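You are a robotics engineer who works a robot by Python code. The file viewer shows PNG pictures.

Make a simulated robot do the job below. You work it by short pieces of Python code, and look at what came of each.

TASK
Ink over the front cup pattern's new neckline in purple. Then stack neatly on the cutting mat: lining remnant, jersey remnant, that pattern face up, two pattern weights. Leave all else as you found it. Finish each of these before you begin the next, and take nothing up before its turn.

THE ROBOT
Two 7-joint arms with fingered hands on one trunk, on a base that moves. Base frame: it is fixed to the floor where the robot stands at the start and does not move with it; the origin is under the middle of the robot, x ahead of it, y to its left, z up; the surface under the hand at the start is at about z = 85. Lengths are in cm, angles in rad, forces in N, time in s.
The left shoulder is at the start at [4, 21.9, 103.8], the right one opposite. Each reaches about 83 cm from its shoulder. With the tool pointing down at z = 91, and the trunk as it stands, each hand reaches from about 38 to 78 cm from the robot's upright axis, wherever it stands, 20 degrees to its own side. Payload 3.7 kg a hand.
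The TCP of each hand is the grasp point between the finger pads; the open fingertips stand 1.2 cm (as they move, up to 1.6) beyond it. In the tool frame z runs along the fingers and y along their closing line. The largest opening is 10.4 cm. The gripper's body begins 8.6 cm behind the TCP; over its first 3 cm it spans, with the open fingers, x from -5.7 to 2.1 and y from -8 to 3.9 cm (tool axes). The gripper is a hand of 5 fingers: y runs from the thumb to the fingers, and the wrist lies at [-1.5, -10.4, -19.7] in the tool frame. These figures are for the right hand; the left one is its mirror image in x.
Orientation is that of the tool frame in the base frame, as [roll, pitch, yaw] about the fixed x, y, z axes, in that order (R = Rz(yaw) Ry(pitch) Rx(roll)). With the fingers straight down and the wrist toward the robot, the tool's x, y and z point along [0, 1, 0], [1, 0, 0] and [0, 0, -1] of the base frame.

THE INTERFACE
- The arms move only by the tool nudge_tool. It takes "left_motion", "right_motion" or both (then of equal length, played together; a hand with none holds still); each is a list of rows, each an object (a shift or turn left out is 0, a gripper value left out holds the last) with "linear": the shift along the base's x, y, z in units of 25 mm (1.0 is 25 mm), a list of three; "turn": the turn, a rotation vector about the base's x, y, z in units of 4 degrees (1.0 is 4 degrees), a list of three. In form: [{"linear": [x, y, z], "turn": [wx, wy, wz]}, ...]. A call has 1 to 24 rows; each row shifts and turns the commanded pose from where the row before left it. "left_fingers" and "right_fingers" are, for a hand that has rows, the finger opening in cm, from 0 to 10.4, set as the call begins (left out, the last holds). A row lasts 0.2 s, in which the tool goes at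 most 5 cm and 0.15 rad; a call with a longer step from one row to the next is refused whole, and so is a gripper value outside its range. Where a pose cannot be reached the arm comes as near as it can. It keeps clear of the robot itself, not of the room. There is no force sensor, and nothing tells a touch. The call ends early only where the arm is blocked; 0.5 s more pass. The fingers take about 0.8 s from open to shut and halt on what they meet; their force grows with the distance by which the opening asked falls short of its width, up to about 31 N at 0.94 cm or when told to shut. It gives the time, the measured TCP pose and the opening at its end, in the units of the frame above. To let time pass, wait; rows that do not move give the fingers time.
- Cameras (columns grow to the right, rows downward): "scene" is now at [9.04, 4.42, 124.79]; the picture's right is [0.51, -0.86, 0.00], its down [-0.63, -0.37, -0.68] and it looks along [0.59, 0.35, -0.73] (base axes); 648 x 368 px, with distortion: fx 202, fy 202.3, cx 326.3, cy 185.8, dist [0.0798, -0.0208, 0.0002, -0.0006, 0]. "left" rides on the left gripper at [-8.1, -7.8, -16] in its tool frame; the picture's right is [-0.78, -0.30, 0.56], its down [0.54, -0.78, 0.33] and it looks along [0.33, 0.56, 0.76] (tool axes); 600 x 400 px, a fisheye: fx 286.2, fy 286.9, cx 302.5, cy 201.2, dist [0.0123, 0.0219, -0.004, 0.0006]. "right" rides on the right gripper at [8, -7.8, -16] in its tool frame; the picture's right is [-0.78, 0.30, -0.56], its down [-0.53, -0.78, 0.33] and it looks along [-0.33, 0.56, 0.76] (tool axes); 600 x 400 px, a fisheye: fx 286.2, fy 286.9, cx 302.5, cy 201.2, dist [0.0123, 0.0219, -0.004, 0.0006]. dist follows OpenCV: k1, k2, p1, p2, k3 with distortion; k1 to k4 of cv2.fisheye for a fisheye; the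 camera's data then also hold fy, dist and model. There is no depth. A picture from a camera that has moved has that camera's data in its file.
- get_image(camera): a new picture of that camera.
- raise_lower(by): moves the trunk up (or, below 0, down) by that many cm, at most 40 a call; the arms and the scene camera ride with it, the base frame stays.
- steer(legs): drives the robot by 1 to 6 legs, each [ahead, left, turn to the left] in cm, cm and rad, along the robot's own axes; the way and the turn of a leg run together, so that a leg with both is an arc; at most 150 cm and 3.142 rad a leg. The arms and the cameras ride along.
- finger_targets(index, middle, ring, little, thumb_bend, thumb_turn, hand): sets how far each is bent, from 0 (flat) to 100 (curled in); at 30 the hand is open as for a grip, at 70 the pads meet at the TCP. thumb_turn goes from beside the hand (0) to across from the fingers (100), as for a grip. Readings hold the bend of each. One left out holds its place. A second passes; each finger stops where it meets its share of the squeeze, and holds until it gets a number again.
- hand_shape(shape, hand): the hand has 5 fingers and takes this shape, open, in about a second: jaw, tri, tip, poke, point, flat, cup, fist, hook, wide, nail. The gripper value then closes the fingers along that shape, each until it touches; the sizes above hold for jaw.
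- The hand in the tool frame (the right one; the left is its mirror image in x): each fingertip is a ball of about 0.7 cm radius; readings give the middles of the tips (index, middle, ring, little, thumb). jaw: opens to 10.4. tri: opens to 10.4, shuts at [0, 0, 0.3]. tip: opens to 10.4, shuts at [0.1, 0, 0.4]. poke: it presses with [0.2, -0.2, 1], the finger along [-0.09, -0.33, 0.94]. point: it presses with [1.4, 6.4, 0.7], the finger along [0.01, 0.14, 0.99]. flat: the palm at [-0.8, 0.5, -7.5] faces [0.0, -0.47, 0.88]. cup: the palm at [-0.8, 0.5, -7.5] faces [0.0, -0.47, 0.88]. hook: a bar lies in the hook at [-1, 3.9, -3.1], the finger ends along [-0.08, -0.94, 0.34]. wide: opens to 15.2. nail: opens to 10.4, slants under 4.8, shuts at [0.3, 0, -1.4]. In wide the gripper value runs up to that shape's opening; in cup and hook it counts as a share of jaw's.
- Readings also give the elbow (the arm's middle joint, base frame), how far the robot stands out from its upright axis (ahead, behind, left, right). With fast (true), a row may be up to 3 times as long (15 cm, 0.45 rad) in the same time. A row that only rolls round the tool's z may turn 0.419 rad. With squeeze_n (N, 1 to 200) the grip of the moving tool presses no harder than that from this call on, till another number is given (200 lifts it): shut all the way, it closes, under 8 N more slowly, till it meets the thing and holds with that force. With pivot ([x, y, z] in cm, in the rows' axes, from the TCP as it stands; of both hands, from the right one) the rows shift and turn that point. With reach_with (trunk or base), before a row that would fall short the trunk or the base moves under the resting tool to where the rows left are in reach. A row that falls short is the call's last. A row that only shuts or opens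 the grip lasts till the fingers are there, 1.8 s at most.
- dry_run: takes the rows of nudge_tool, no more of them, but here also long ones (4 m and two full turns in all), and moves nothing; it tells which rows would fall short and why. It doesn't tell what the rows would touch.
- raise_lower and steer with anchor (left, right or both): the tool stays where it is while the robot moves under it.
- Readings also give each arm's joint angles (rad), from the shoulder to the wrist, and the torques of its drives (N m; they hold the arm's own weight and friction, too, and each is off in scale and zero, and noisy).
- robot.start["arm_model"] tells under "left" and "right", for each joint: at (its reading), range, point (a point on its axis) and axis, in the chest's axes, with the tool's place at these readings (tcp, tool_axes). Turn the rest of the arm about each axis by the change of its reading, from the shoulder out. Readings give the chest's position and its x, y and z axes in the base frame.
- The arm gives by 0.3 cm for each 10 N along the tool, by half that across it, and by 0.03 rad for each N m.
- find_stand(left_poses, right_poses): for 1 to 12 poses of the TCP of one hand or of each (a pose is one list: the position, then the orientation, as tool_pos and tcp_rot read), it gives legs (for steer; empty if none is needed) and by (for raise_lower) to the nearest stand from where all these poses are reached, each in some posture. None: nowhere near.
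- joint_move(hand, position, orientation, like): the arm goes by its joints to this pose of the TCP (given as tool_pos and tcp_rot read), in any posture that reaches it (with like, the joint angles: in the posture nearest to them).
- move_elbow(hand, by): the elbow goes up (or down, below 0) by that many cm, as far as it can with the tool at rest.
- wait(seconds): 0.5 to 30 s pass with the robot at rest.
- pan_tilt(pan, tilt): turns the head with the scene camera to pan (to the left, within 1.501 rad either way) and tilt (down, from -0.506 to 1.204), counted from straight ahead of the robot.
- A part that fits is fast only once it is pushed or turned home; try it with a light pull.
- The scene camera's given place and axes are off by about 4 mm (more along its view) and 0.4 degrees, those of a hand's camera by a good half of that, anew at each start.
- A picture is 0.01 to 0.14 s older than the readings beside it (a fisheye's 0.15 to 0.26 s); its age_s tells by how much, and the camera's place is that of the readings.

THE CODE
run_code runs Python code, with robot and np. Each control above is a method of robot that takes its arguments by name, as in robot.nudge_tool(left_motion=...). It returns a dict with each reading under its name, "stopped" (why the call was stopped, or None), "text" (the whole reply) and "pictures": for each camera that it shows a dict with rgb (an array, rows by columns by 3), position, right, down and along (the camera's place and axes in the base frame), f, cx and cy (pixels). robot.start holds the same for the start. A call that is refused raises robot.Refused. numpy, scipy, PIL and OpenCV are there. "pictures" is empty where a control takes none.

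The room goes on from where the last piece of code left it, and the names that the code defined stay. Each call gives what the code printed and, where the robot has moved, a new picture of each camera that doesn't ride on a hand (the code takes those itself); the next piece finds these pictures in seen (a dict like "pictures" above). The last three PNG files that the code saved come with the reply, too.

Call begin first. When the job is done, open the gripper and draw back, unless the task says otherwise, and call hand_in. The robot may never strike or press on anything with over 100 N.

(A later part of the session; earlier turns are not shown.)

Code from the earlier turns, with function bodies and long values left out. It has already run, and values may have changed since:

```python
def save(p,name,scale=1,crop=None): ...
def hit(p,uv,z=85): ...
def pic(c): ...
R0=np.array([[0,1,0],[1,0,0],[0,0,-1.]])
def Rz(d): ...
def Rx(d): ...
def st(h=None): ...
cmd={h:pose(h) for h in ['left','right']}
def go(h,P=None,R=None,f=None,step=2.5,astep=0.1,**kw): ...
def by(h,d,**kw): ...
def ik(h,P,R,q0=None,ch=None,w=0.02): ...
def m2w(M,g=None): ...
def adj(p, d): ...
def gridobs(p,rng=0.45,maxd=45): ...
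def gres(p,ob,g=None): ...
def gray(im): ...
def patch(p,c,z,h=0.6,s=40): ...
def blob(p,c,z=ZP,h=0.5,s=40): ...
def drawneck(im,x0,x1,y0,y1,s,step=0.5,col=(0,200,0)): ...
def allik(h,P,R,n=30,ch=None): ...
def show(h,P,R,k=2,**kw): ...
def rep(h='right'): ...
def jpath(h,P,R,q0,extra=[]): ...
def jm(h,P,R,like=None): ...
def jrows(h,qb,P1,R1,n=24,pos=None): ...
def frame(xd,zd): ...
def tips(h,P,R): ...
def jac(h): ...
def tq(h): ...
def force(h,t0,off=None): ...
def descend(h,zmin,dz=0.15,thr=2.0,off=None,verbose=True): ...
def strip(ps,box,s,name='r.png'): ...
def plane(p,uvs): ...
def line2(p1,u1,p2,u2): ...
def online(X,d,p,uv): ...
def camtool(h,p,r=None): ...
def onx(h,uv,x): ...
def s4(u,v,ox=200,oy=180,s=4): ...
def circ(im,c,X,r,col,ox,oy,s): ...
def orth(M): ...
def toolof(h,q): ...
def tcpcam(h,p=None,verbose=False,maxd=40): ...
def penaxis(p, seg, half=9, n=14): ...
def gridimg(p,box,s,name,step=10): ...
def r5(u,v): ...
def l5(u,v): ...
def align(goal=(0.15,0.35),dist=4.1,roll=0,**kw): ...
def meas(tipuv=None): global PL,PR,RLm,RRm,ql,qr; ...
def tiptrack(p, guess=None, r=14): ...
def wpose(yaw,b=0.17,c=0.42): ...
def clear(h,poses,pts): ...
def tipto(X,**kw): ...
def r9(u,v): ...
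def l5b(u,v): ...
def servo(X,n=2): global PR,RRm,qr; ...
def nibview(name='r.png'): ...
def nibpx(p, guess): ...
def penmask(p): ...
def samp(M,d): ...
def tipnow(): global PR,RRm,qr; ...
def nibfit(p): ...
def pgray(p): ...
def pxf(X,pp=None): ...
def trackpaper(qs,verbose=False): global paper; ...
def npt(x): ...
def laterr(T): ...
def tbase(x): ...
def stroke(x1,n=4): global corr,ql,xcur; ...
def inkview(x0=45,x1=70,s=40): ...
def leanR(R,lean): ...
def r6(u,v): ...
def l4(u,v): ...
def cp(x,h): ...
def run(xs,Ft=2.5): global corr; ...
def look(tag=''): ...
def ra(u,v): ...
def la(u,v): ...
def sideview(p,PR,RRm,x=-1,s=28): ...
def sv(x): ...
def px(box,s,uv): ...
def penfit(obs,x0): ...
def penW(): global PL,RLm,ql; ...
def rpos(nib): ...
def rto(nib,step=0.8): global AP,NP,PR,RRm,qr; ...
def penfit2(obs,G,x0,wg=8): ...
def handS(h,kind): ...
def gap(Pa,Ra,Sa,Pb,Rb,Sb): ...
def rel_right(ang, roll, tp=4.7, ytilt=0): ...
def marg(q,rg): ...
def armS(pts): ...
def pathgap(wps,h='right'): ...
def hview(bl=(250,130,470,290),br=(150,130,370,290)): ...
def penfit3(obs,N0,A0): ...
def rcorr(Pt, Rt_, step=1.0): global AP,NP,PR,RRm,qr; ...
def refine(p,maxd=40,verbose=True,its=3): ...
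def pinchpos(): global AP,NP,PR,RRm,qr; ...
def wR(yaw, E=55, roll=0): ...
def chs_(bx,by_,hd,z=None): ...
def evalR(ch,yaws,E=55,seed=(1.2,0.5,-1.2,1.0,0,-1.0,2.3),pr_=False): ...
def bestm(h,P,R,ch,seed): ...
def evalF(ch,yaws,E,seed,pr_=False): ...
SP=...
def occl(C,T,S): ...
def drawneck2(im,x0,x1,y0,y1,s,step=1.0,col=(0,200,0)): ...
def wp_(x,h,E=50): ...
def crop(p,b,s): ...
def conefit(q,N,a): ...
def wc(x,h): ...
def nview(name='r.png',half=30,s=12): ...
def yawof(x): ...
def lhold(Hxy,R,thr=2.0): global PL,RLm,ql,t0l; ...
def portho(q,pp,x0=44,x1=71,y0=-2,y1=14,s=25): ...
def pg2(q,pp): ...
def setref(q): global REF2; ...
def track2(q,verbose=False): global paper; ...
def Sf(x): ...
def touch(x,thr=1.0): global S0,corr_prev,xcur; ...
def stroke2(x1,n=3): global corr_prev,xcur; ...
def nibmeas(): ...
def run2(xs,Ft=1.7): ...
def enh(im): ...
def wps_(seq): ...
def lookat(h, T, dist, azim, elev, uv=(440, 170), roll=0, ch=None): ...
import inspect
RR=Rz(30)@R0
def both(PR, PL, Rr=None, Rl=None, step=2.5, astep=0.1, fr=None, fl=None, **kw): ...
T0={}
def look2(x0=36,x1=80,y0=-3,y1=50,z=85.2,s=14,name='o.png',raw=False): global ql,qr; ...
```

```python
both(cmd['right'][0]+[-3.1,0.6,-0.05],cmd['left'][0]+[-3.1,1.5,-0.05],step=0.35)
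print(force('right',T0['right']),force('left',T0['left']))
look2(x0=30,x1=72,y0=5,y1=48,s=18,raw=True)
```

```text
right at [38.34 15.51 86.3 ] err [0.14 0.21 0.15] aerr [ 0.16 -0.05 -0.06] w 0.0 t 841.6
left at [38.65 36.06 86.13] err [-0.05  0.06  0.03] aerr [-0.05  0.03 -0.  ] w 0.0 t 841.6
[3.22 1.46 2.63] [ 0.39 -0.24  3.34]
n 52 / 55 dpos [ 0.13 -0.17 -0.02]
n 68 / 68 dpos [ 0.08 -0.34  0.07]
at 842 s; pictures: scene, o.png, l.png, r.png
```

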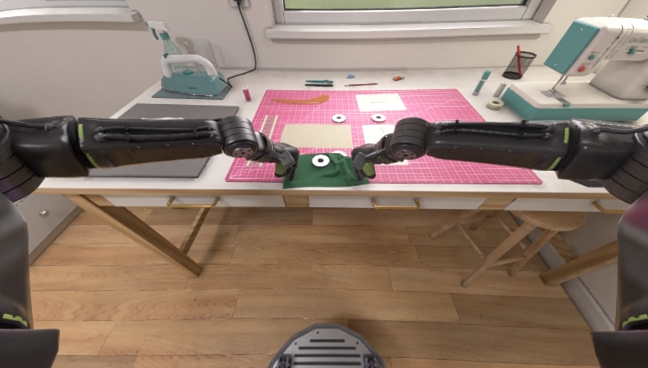

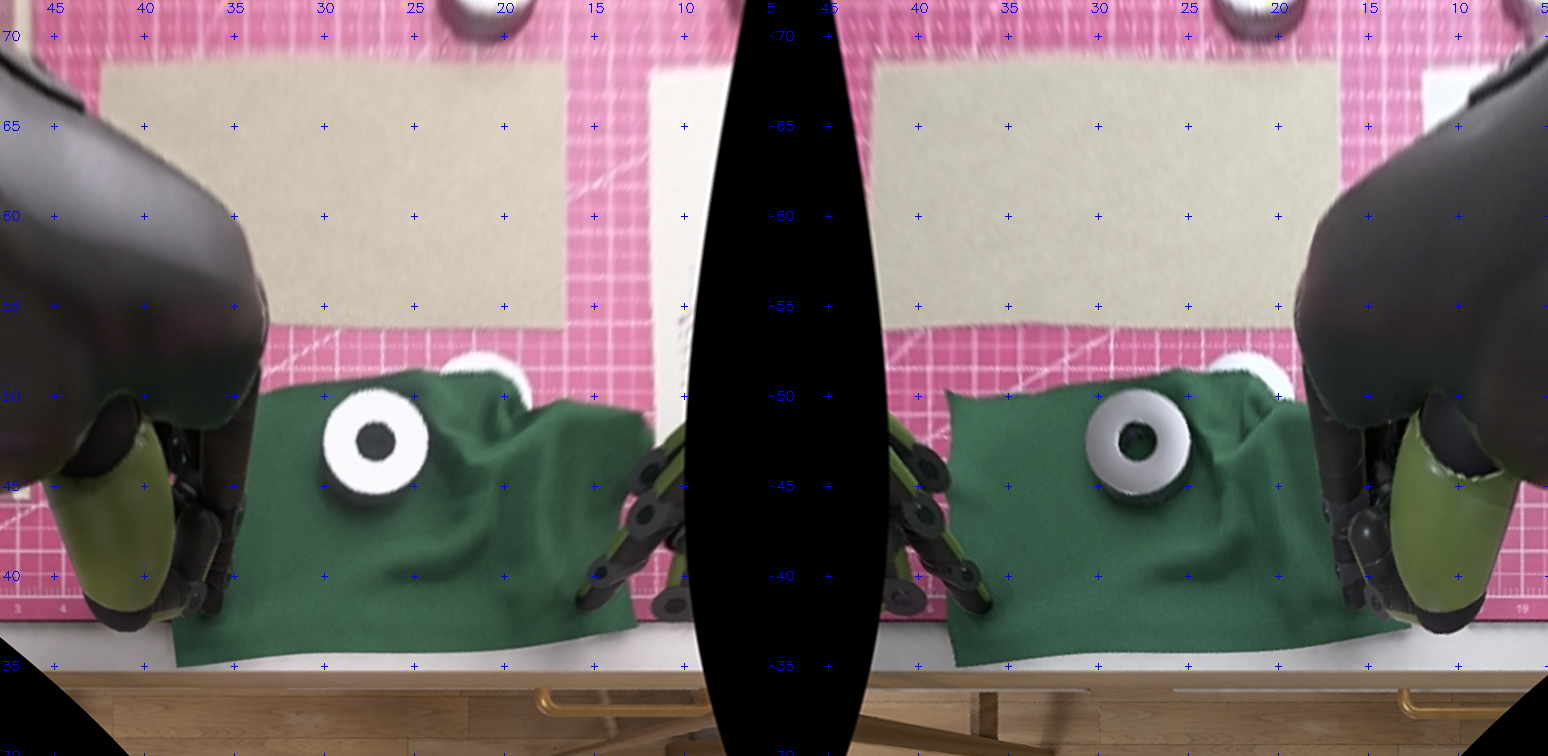

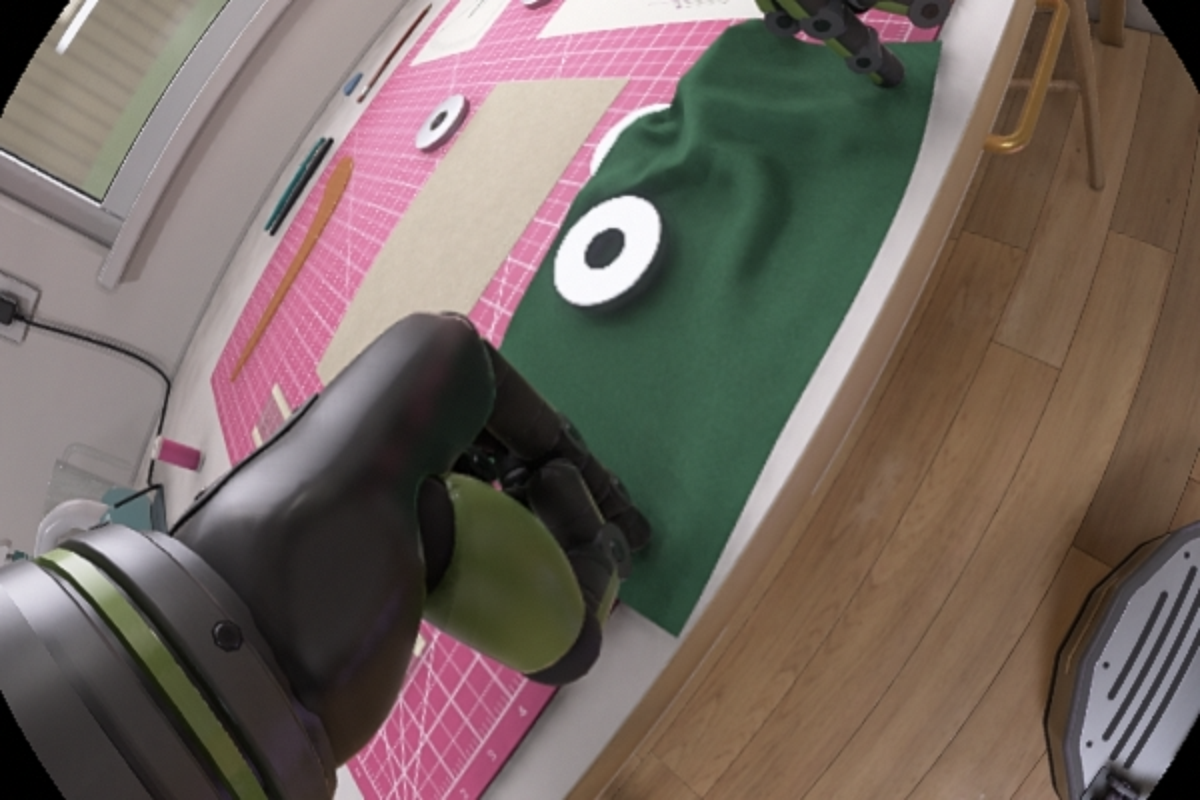

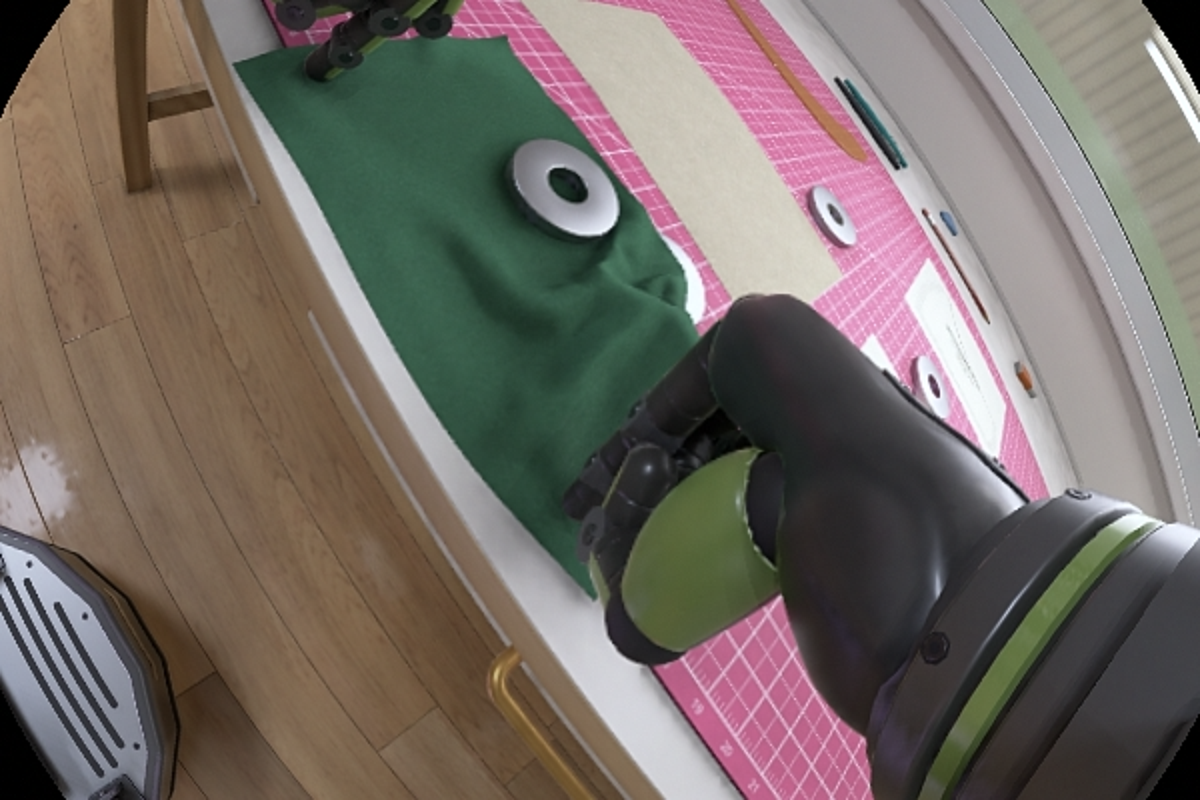

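```python
by('right',[0,0,1.2],step=0.4)
go('right',[46,6,93],step=2)
look2(x0=30,x1=58,y0=5,y1=43,s=20,raw=True)
```

```text
right at [38.44 15.42 87.54] err [0.24 0.12 0.19] aerr [ 0.08 -0.02 -0.06] w 0.0 t 843.0
right at [46.17  6.05 93.02] err [0.17 0.05 0.02] aerr [ 0.13  0.01 -0.06] w 0.0 t 844.9
n 63 / 66 dpos [ 0.19 -0.21 -0.07]
n 224 / 232 dpos [-0.05 -0.11 -0.03]
at 845 s; pictures: scene, o.png, l.png, r.png
```

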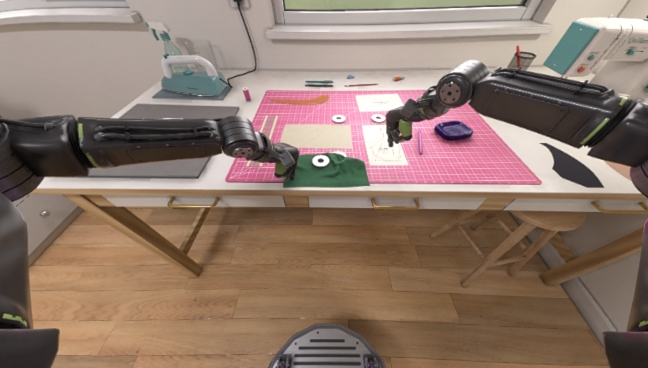

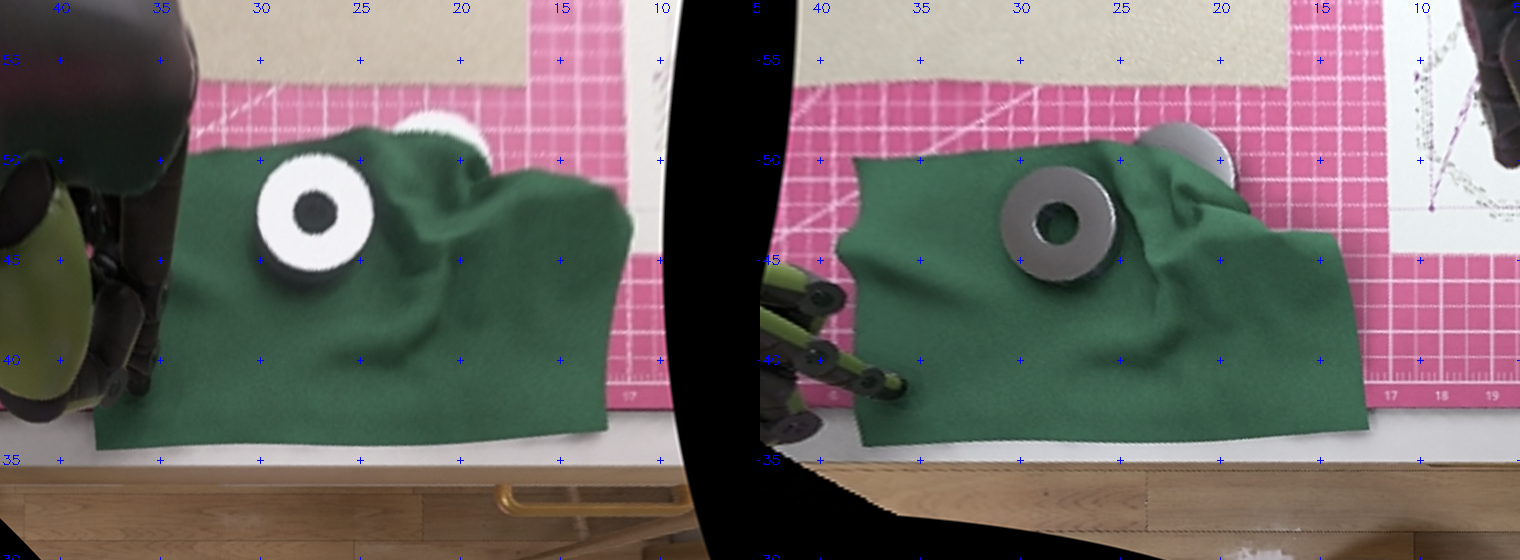

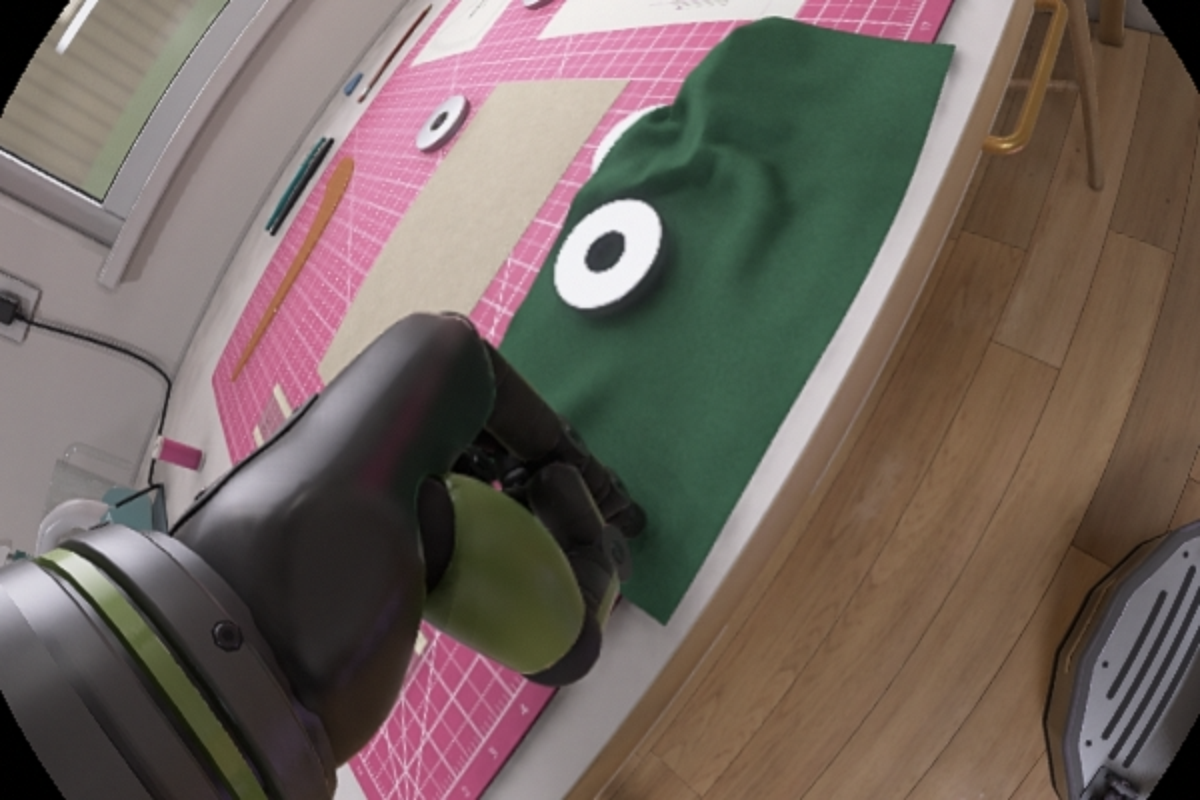

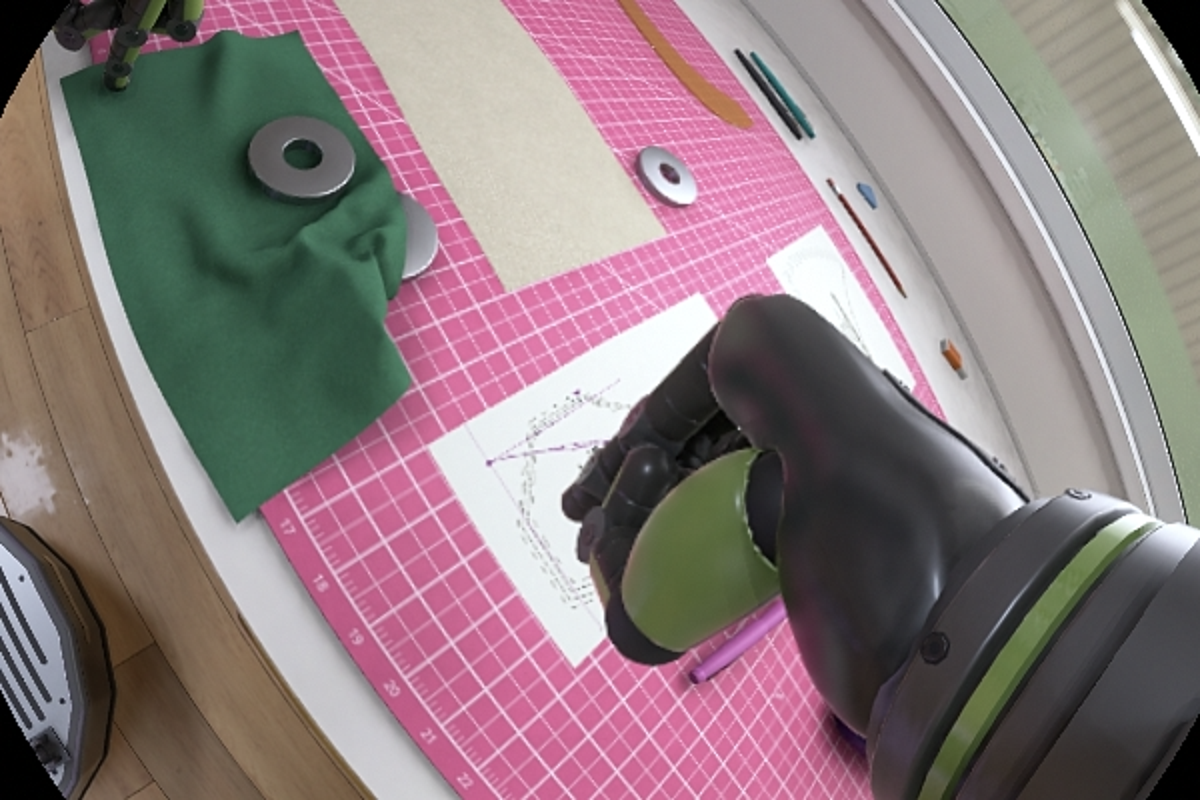

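```python
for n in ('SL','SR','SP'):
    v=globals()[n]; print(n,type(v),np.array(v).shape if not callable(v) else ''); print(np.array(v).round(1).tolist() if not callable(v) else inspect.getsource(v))
```

```text
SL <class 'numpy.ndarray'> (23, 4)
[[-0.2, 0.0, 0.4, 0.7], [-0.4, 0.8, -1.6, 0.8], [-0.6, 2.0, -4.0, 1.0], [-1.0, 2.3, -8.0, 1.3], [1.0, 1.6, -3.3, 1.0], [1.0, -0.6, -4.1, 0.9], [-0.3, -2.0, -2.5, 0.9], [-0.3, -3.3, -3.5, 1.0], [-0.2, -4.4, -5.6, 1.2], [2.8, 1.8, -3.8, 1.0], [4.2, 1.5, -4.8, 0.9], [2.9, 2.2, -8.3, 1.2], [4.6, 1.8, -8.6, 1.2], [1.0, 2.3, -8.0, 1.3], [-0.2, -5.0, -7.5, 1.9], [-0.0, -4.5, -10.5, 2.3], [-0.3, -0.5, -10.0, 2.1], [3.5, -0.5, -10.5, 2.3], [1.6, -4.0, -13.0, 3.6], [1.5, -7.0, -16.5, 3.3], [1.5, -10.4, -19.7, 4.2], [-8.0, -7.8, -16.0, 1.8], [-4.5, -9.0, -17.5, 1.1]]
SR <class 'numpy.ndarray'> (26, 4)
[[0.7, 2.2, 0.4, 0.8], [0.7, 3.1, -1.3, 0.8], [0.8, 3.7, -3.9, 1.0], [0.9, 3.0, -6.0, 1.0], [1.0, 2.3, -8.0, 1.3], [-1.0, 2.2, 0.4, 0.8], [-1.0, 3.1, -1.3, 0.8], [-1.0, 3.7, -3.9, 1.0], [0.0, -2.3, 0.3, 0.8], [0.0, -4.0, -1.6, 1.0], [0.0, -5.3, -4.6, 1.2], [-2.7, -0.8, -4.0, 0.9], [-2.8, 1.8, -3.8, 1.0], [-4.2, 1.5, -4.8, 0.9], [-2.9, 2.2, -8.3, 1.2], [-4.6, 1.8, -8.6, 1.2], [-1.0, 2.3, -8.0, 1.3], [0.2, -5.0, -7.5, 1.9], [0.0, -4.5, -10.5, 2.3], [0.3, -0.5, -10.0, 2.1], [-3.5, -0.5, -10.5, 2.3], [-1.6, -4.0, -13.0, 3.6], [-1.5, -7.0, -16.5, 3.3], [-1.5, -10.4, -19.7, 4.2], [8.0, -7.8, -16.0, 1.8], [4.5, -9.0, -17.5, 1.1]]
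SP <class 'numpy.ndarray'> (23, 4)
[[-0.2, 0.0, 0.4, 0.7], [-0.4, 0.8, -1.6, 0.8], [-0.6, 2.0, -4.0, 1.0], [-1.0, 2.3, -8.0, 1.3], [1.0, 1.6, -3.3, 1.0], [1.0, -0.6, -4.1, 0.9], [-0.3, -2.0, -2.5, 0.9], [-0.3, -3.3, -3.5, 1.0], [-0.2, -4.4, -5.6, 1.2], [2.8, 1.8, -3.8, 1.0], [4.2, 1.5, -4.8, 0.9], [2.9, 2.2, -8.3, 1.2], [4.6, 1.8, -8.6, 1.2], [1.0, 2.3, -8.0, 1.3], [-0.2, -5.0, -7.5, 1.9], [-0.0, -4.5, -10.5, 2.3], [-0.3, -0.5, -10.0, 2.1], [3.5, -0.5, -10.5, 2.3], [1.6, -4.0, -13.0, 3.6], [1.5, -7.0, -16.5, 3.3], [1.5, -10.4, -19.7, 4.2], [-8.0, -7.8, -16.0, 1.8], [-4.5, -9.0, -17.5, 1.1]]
at 845 s; pictures: none, as the robot has not moved
```

```python
SPR=SP*np.array([-1,1,1,1])
for yl in (-45,-60,-75,-90):
  for yr in (15,30,45,60):
    Rl=Rx(-10)@Rz(yl)@R0; Rr=Rx(10)@Rz(yr)@R0
    g=gap(np.array([46.7,27.5,86.6]),Rl,SP,np.array([38.6,26.5,86.3]),Rr,SPR)
    print(yl,yr,'%.1f'%g[0],g[1])
for yl in (-45,-60,-75):
    show('left',np.array([46.7,27.5,86.6]),Rx(-10)@Rz(yl)@R0,k=2); show('left',np.array([50.5,27.5,86.6]),Rx(-10)@Rz(yl)@R0,k=1)
for yr in (30,45): show('right',np.array([36,26.5,86.3]),Rx(10)@Rz(yr)@R0,k=2)
```

```text
-45 15 2.9 (np.int64(14), np.int64(3))
-45 30 2.7 (np.int64(14), np.int64(3))
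-45 45 2.8 (np.int64(14), np.int64(3))
-45 60 2.2 (np.int64(3), np.int64(12))
-60 15 3.2 (np.int64(16), np.int64(3))
-60 30 3.3 (np.int64(3), np.int64(11))
-60 45 2.7 (np.int64(3), np.int64(12))
-60 60 1.6 (np.int64(3), np.int64(12))
-75 15 3.0 (np.int64(3), np.int64(13))
-75 30 2.7 (np.int64(3), np.int64(11))
-75 45 2.1 (np.int64(3), np.int64(11))
-75 60 1.1 (np.int64(3), np.int64(12))
-90 15 2.4 (np.int64(3), np.int64(13))
-90 30 2.2 (np.int64(3), np.int64(13))
-90 45 1.6 (np.int64(3), np.int64(11))
-90 60 0.7 (np.int64(3), np.int64(12))
   margin 0.78 [ 1.16  0.38 -1.01  1.29  1.24 -1.05 -0.04] elbow [17.76 56.91 98.38] wrist [ 40.38  39.24 104.56]
   margin 0.77 [ 1.14  0.37 -0.97  1.29  1.21 -1.08 -0.05] elbow [17.66 56.58 97.83] wrist [ 40.38  39.24 104.56]
   margin 0.69 [ 1.63  0.34 -1.87  1.04  2.08 -0.62 -0.27] elbow [ 20.37  55.34 110.52] wrist [ 44.18  39.24 104.56]
   margin 0.76 [ 1.56  0.42 -1.73  1.15  2.11 -0.72 -0.56] elbow [ 19.5   57.89 108.8 ] wrist [ 42.78  40.57 104.32]
   margin 0.72 [ 1.14  0.32 -0.89  1.15  1.38 -1.15 -0.46] elbow [18.13 55.06 97.69] wrist [ 42.78  40.57 104.32]
   margin 0.67 [ 1.53  0.3  -1.68  0.85  2.19 -0.83 -0.73] elbow [ 20.71  54.   107.79] wrist [ 46.58  40.57 104.32]
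   margin 0.75 [ 1.57  0.35 -1.77  0.96 -0.75  0.89  2.12] elbow [ 20.29  55.64 108.84] wrist [ 45.45  41.25 104.2 ]
   margin 0.75 [ 1.58  0.35 -1.79  0.96 -0.72  0.88  2.11] elbow [ 20.31  55.58 109.13] wrist [ 45.45  41.25 104.2 ]
   margin 0.52 [ 1.58  0.15 -1.95  0.55 -0.45  1.03  1.91] elbow [ 21.52  49.62 108.98] wrist [ 49.25  41.25 104.2 ]
   margin 0.68 [ 1.39  0.52 -1.5   1.84  0.92 -1.01  0.99] elbow [ 18.56 -11.24 104.16] wrist [ 27.7   16.65 104.6 ]
   margin 0.67 [ 1.54  0.52 -1.68  1.84 -2.18  0.9  -2.05] elbow [ 19.03 -11.18 108.06] wrist [ 27.7   16.64 104.6 ]
   margin 0.73 [ 1.47  0.56 -1.6   1.78  1.15 -0.78  0.64] elbow [ 18.37 -12.25 106.34] wrist [ 29.67  14.75 104.27]
   margin 0.73 [ 1.13  0.5  -1.16  1.78  1.02 -1.07  0.45] elbow [ 16.79 -10.78  97.67] wrist [ 29.67  14.75 104.27]
at 845 s; pictures: none, as the robot has not moved
```

```python
by('left',[0,0,1.2],step=0.4); by('left',[0,0,3],step=1.5)
RLp=Rx(-10)@Rz(-50)@R0; RRp=Rx(10)@Rz(25)@R0
both([40,12,92],[46.3,27.7,91],RRp,RLp,step=2)
both([38.8,26.3,90],[46.2,27.7,88.2],step=1.5)
go('right',[38.8,26.3,87.2],step=1)
st()
for h in ('right','left'):
    try:
        P,R,q=tcpcam(h,verbose=True); print(h,P,'tip',tips(h,P,R)[0]); save(q,h[0]+'.png',2)
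    except Exception as e: print(h,e); save(pic(h),h[0]+'.png',2)
```

```text
left at [38.75 36.13 87.24] err [ 0.05  0.13 -0.06] aerr [-0.07  0.11 -0.06] w 0.0 t 846.0
left at [38.79 35.89 90.3 ] err [ 0.09 -0.11  0.  ] aerr [-0.03 -0.06 -0.06] w 0.0 t 846.9
right at [40.1  11.94 92.05] err [ 0.1  -0.06  0.05] aerr [-0.03 -0.21  0.26] w 0.0 t 848.7
left at [46.17 27.58 90.92] err [-0.13 -0.12 -0.08] aerr [ 0.1  -0.06  0.25] w 0.0 t 848.7
right at [38.96 26.31 90.2 ] err [0.16 0.01 0.2 ] aerr [ 0.08 -0.17  0.08] w 0.0 t 851.8
left at [46.24 27.91 88.13] err [ 0.04  0.21 -0.07] aerr [ 0.06 -0.01  0.42] w 0.0 t 851.8
right at [38.87 26.27 87.25] err [ 0.07 -0.03  0.05] aerr [ 0.08 -0.17  0.08] w 0.0 t 852.8
left [46.25 27.92 88.12] rel [ -9.22  -4.41 -49.46] w 0.0 poke q [1.555, 0.475, -1.663, 1.295, 1.777, -0.7, -0.117] elbow [ 18.82  59.46 109.22]
right [38.87 26.27 87.25] rel [ 9.88 -2.35 25.03] w 0.0 poke q [1.635, 0.478, -1.784, 1.749, 1.014, -0.845, 1.164] elbow [ 19.27  -9.37 110.97]
n 98 / 100 dpos [ 0.09 -0.31  0.33]
right [38.86 26.23 87.37] tip [38.72 26.45 87.17]
n 34 / 34 dpos [ 0.22 -0.11 -0.06]
left [46.42 27.63 88.04] tip [46.19 27.38 87.79]
at 853 s; pictures: scene, r.png, l.png
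```

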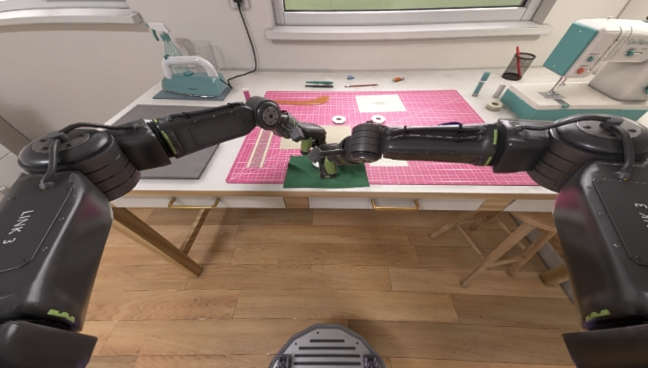

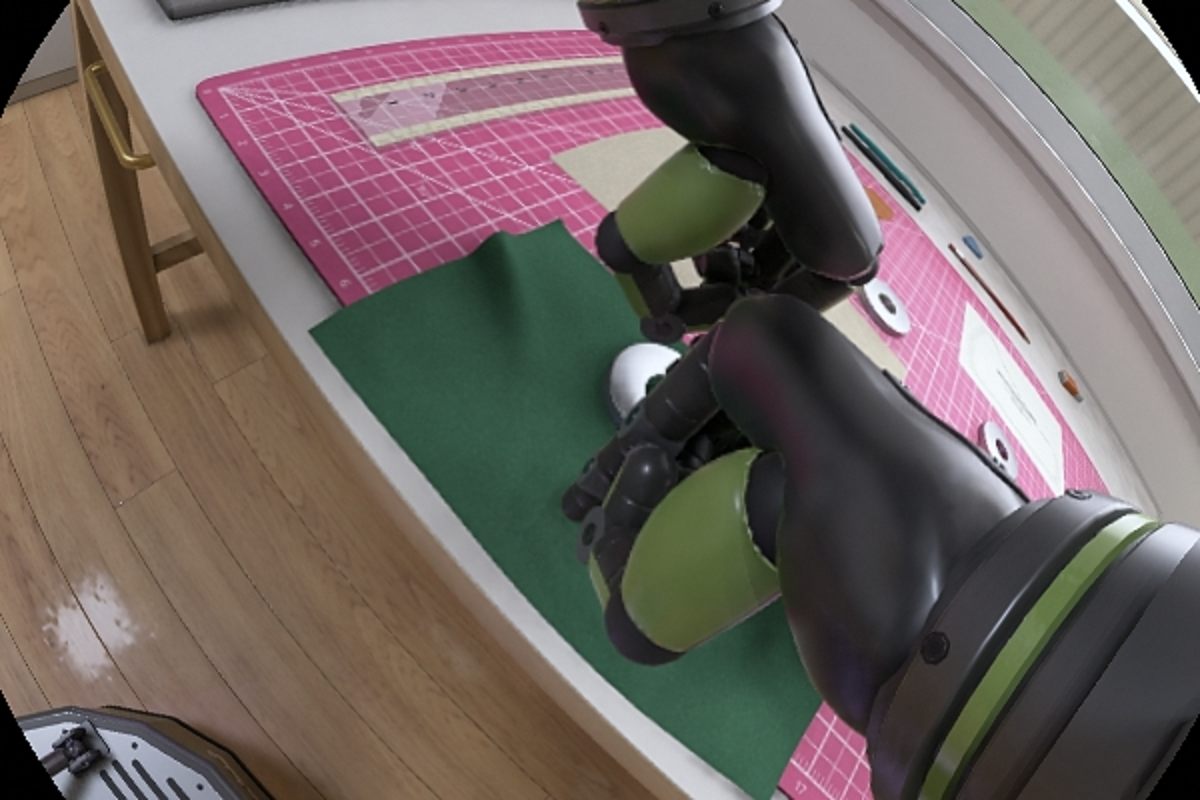

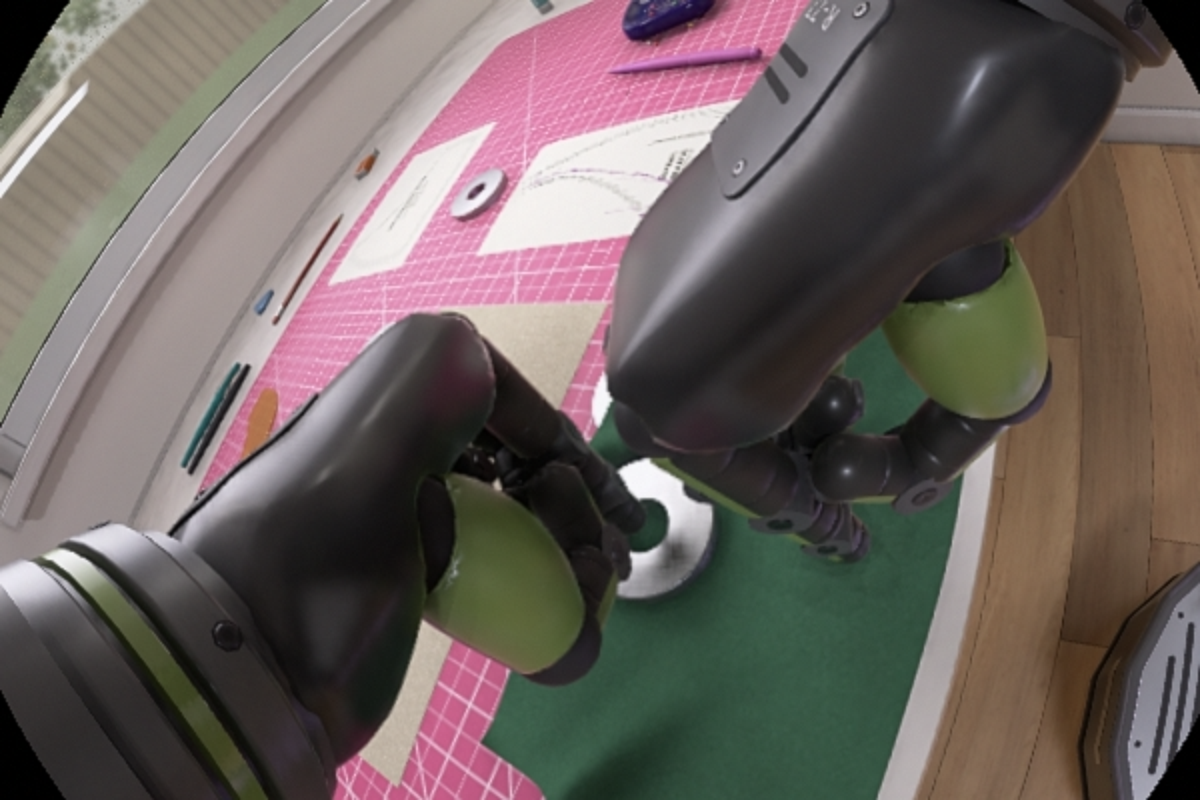

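```python
print(hit(q,[320,262],86.1))
h='right'; by(h,[0,0,-0.3],verbose=False); T0[h]=tq(h); print(descend(h,85.8,dz=0.15,thr=3))
h='left'; go(h,[46.25,27.8,87.3],step=0.4); T0[h]=tq(h); go(h,[46.25,27.8,86.65],step=0.2); print(force(h,T0[h]))
for h in ('right','left'):
    try:
        P,R,q=tcpcam(h,verbose=True); print(h,P,'tip',tips(h,P,R)[0]); save(q,h[0]+'.png',2)
    except Exception as e: print(h,e); save(pic(h),h[0]+'.png',2)
```

```text
[46.48 27.54 86.1 ]
cmd z 86.60 read 86.71 F [ 0.68  0.28 -0.54]
cmd z 86.45 read 86.48 F [ 0.41  0.27 -0.34]
cmd z 86.30 read 86.35 F [0.51 0.6  0.02]
cmd z 86.15 read 86.34 F [1.47 1.2  1.07]
cmd z 86.00 read 86.33 F [0.42 0.02 4.34]
True
left at [46.21 27.75 87.15] err [-0.04 -0.05 -0.15] aerr [0.1  0.02 0.24] w 0.0 t 857.7
left at [46.13 27.81 86.69] err [-0.12  0.01  0.04] aerr [0.1  0.02 0.24] w 0.0 t 858.8
[-0.32  0.55  0.28]
n 98 / 100 dpos [-0.05 -0.25  0.04]
right [38.84 26.34 86.23] tip [38.89 26.55 85.94]
n 28 / 28 dpos [ 0.1  -0.18  0.12]
left [46.41 27.61 86.68] tip [46.18 27.35 86.43]
at 859 s; pictures: scene, r.png, l.png
```

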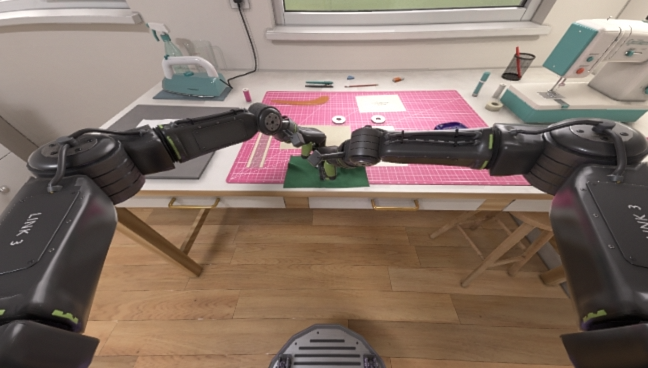

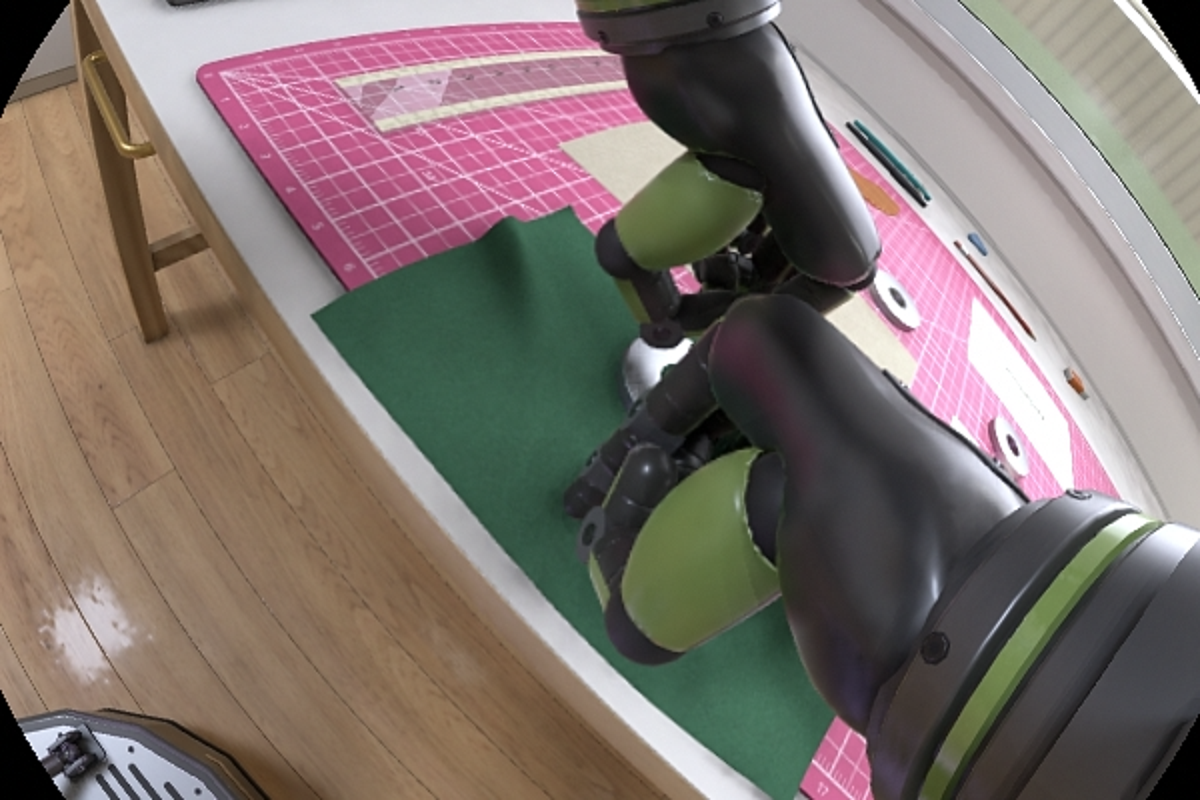

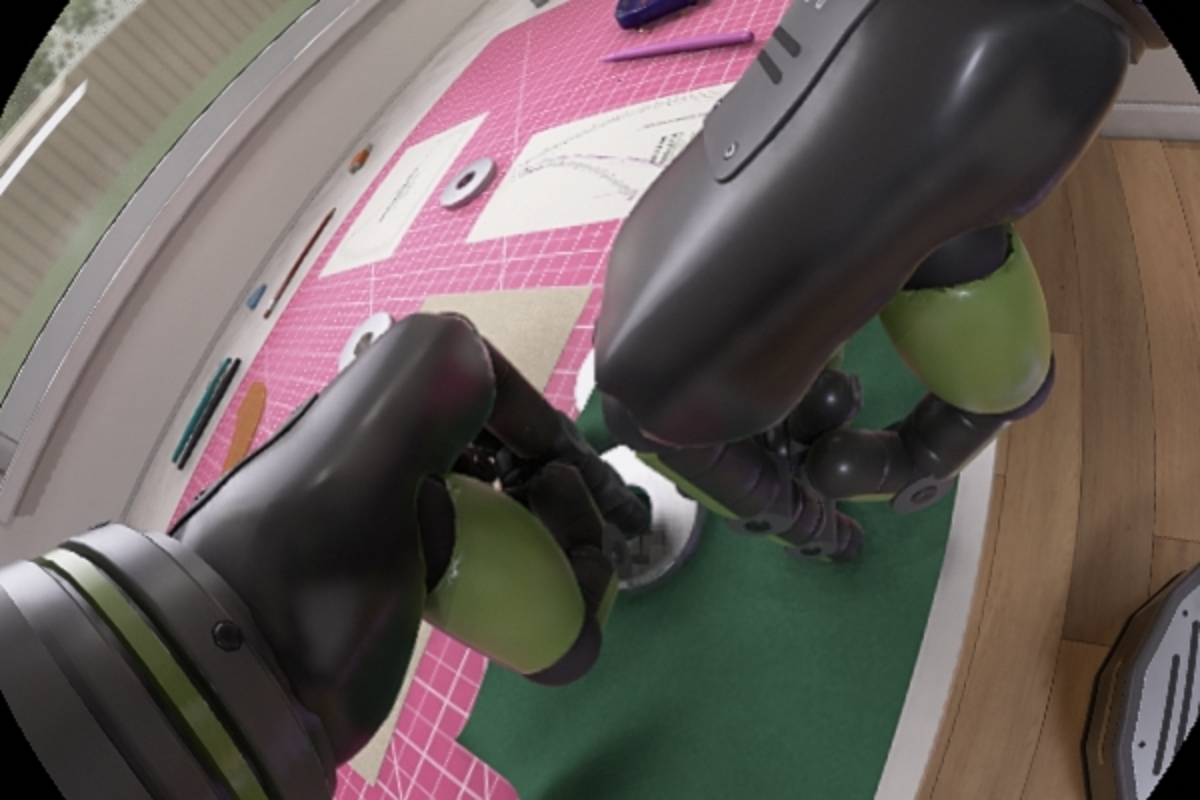

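```python
by('left',[0,0,-0.12],verbose=False)
go('left',[50.6,28.5,86.5],step=0.35); print(force('left',T0['left']),force('right',T0['right']))
for h in ('right','left'):
    try:
        P,R,q=tcpcam(h,verbose=True); print(h,P,'tip',tips(h,P,R)[0]); save(q,h[0]+'.png',2)
    except Exception as e: print(h,e); save(pic(h),h[0]+'.png',2)
```

```text
left at [50.35 28.45 86.58] err [-0.25 -0.05  0.08] aerr [-0.02 -0.01  0.25] w 0.0 t 862.6
[ 0.44  0.06 -0.33] [0.07 0.76 4.59]
n 103 / 107 dpos [-0.03 -0.25  0.03]
right [38.83 26.32 86.26] tip [38.95 26.62 86.01]
n 74 / 76 dpos [ 0.24 -0.22  0.  ]
left [50.66 28.36 86.47] tip [50.43 28.21 86.2 ]
at 863 s; pictures: scene, r.png, l.png
```

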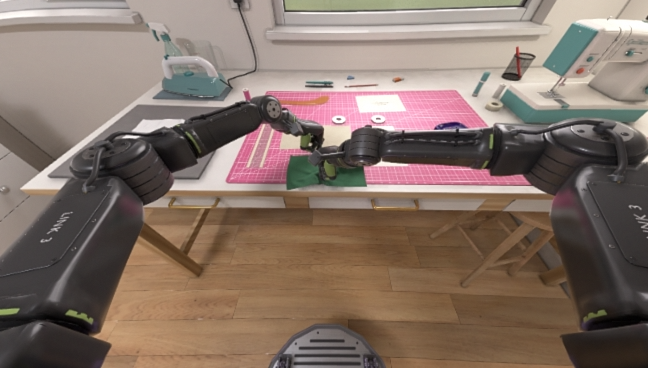

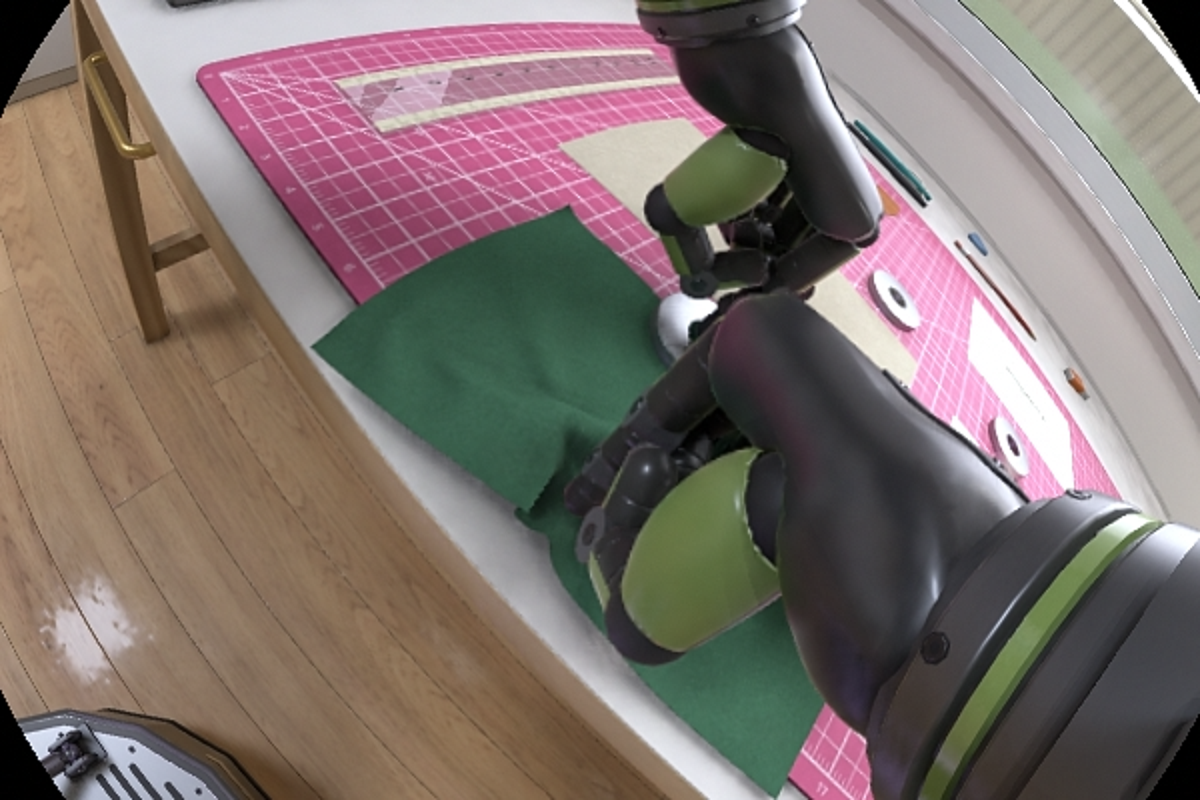

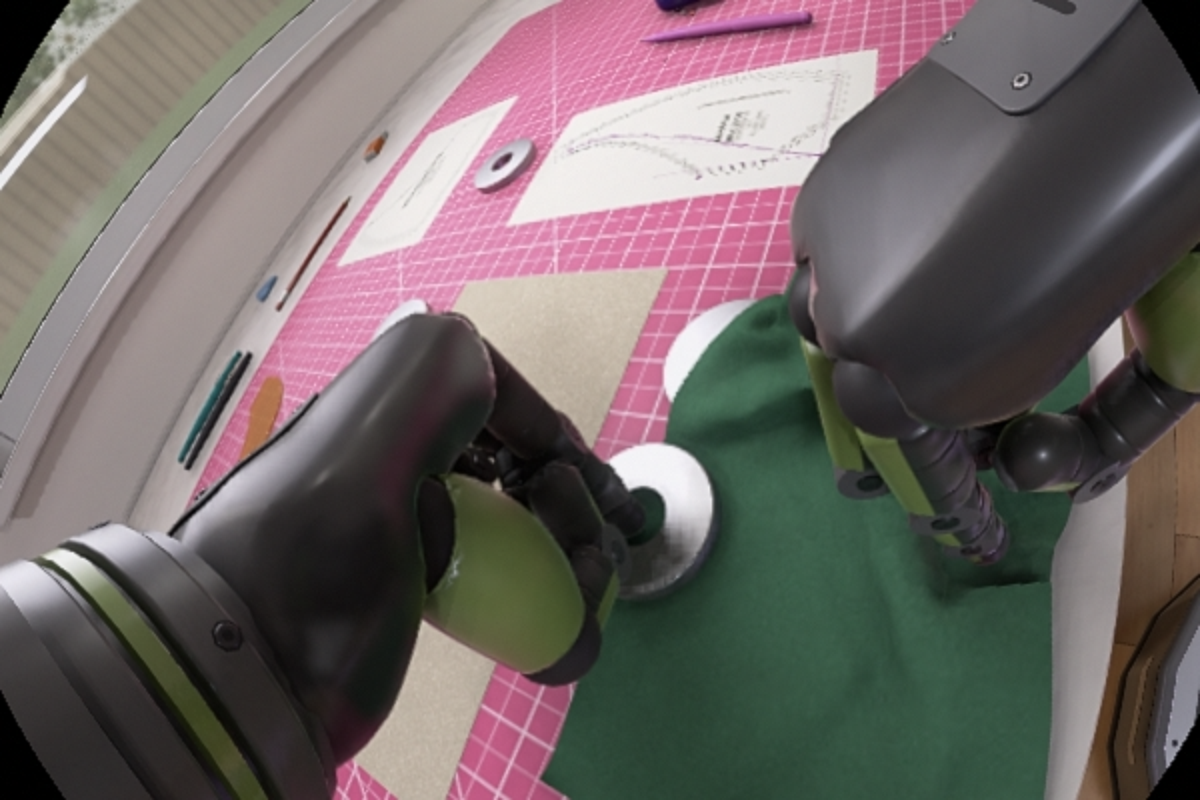

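```python
by('right',[0,0,1.5],step=0.4); go('right',[42,12,93],RR,step=2)
look2(x0=30,x1=58,y0=5,y1=43,s=20,raw=True)
```

```text
right at [38.86 26.28 87.56] err [ 0.06 -0.02  0.06] aerr [ 0.16 -0.06 -0.02] w 0.0 t 864.0
right at [42.07 11.93 93.09] err [ 0.07 -0.07  0.09] aerr [ 0.05 -0.08  0.21] w 0.0 t 866.8
n 129 / 133 dpos [ 0.26 -0.25 -0.16]
n 176 / 177 dpos [ 0.04 -0.19 -0.01]
at 867 s; pictures: scene, o.png, l.png, r.png
```

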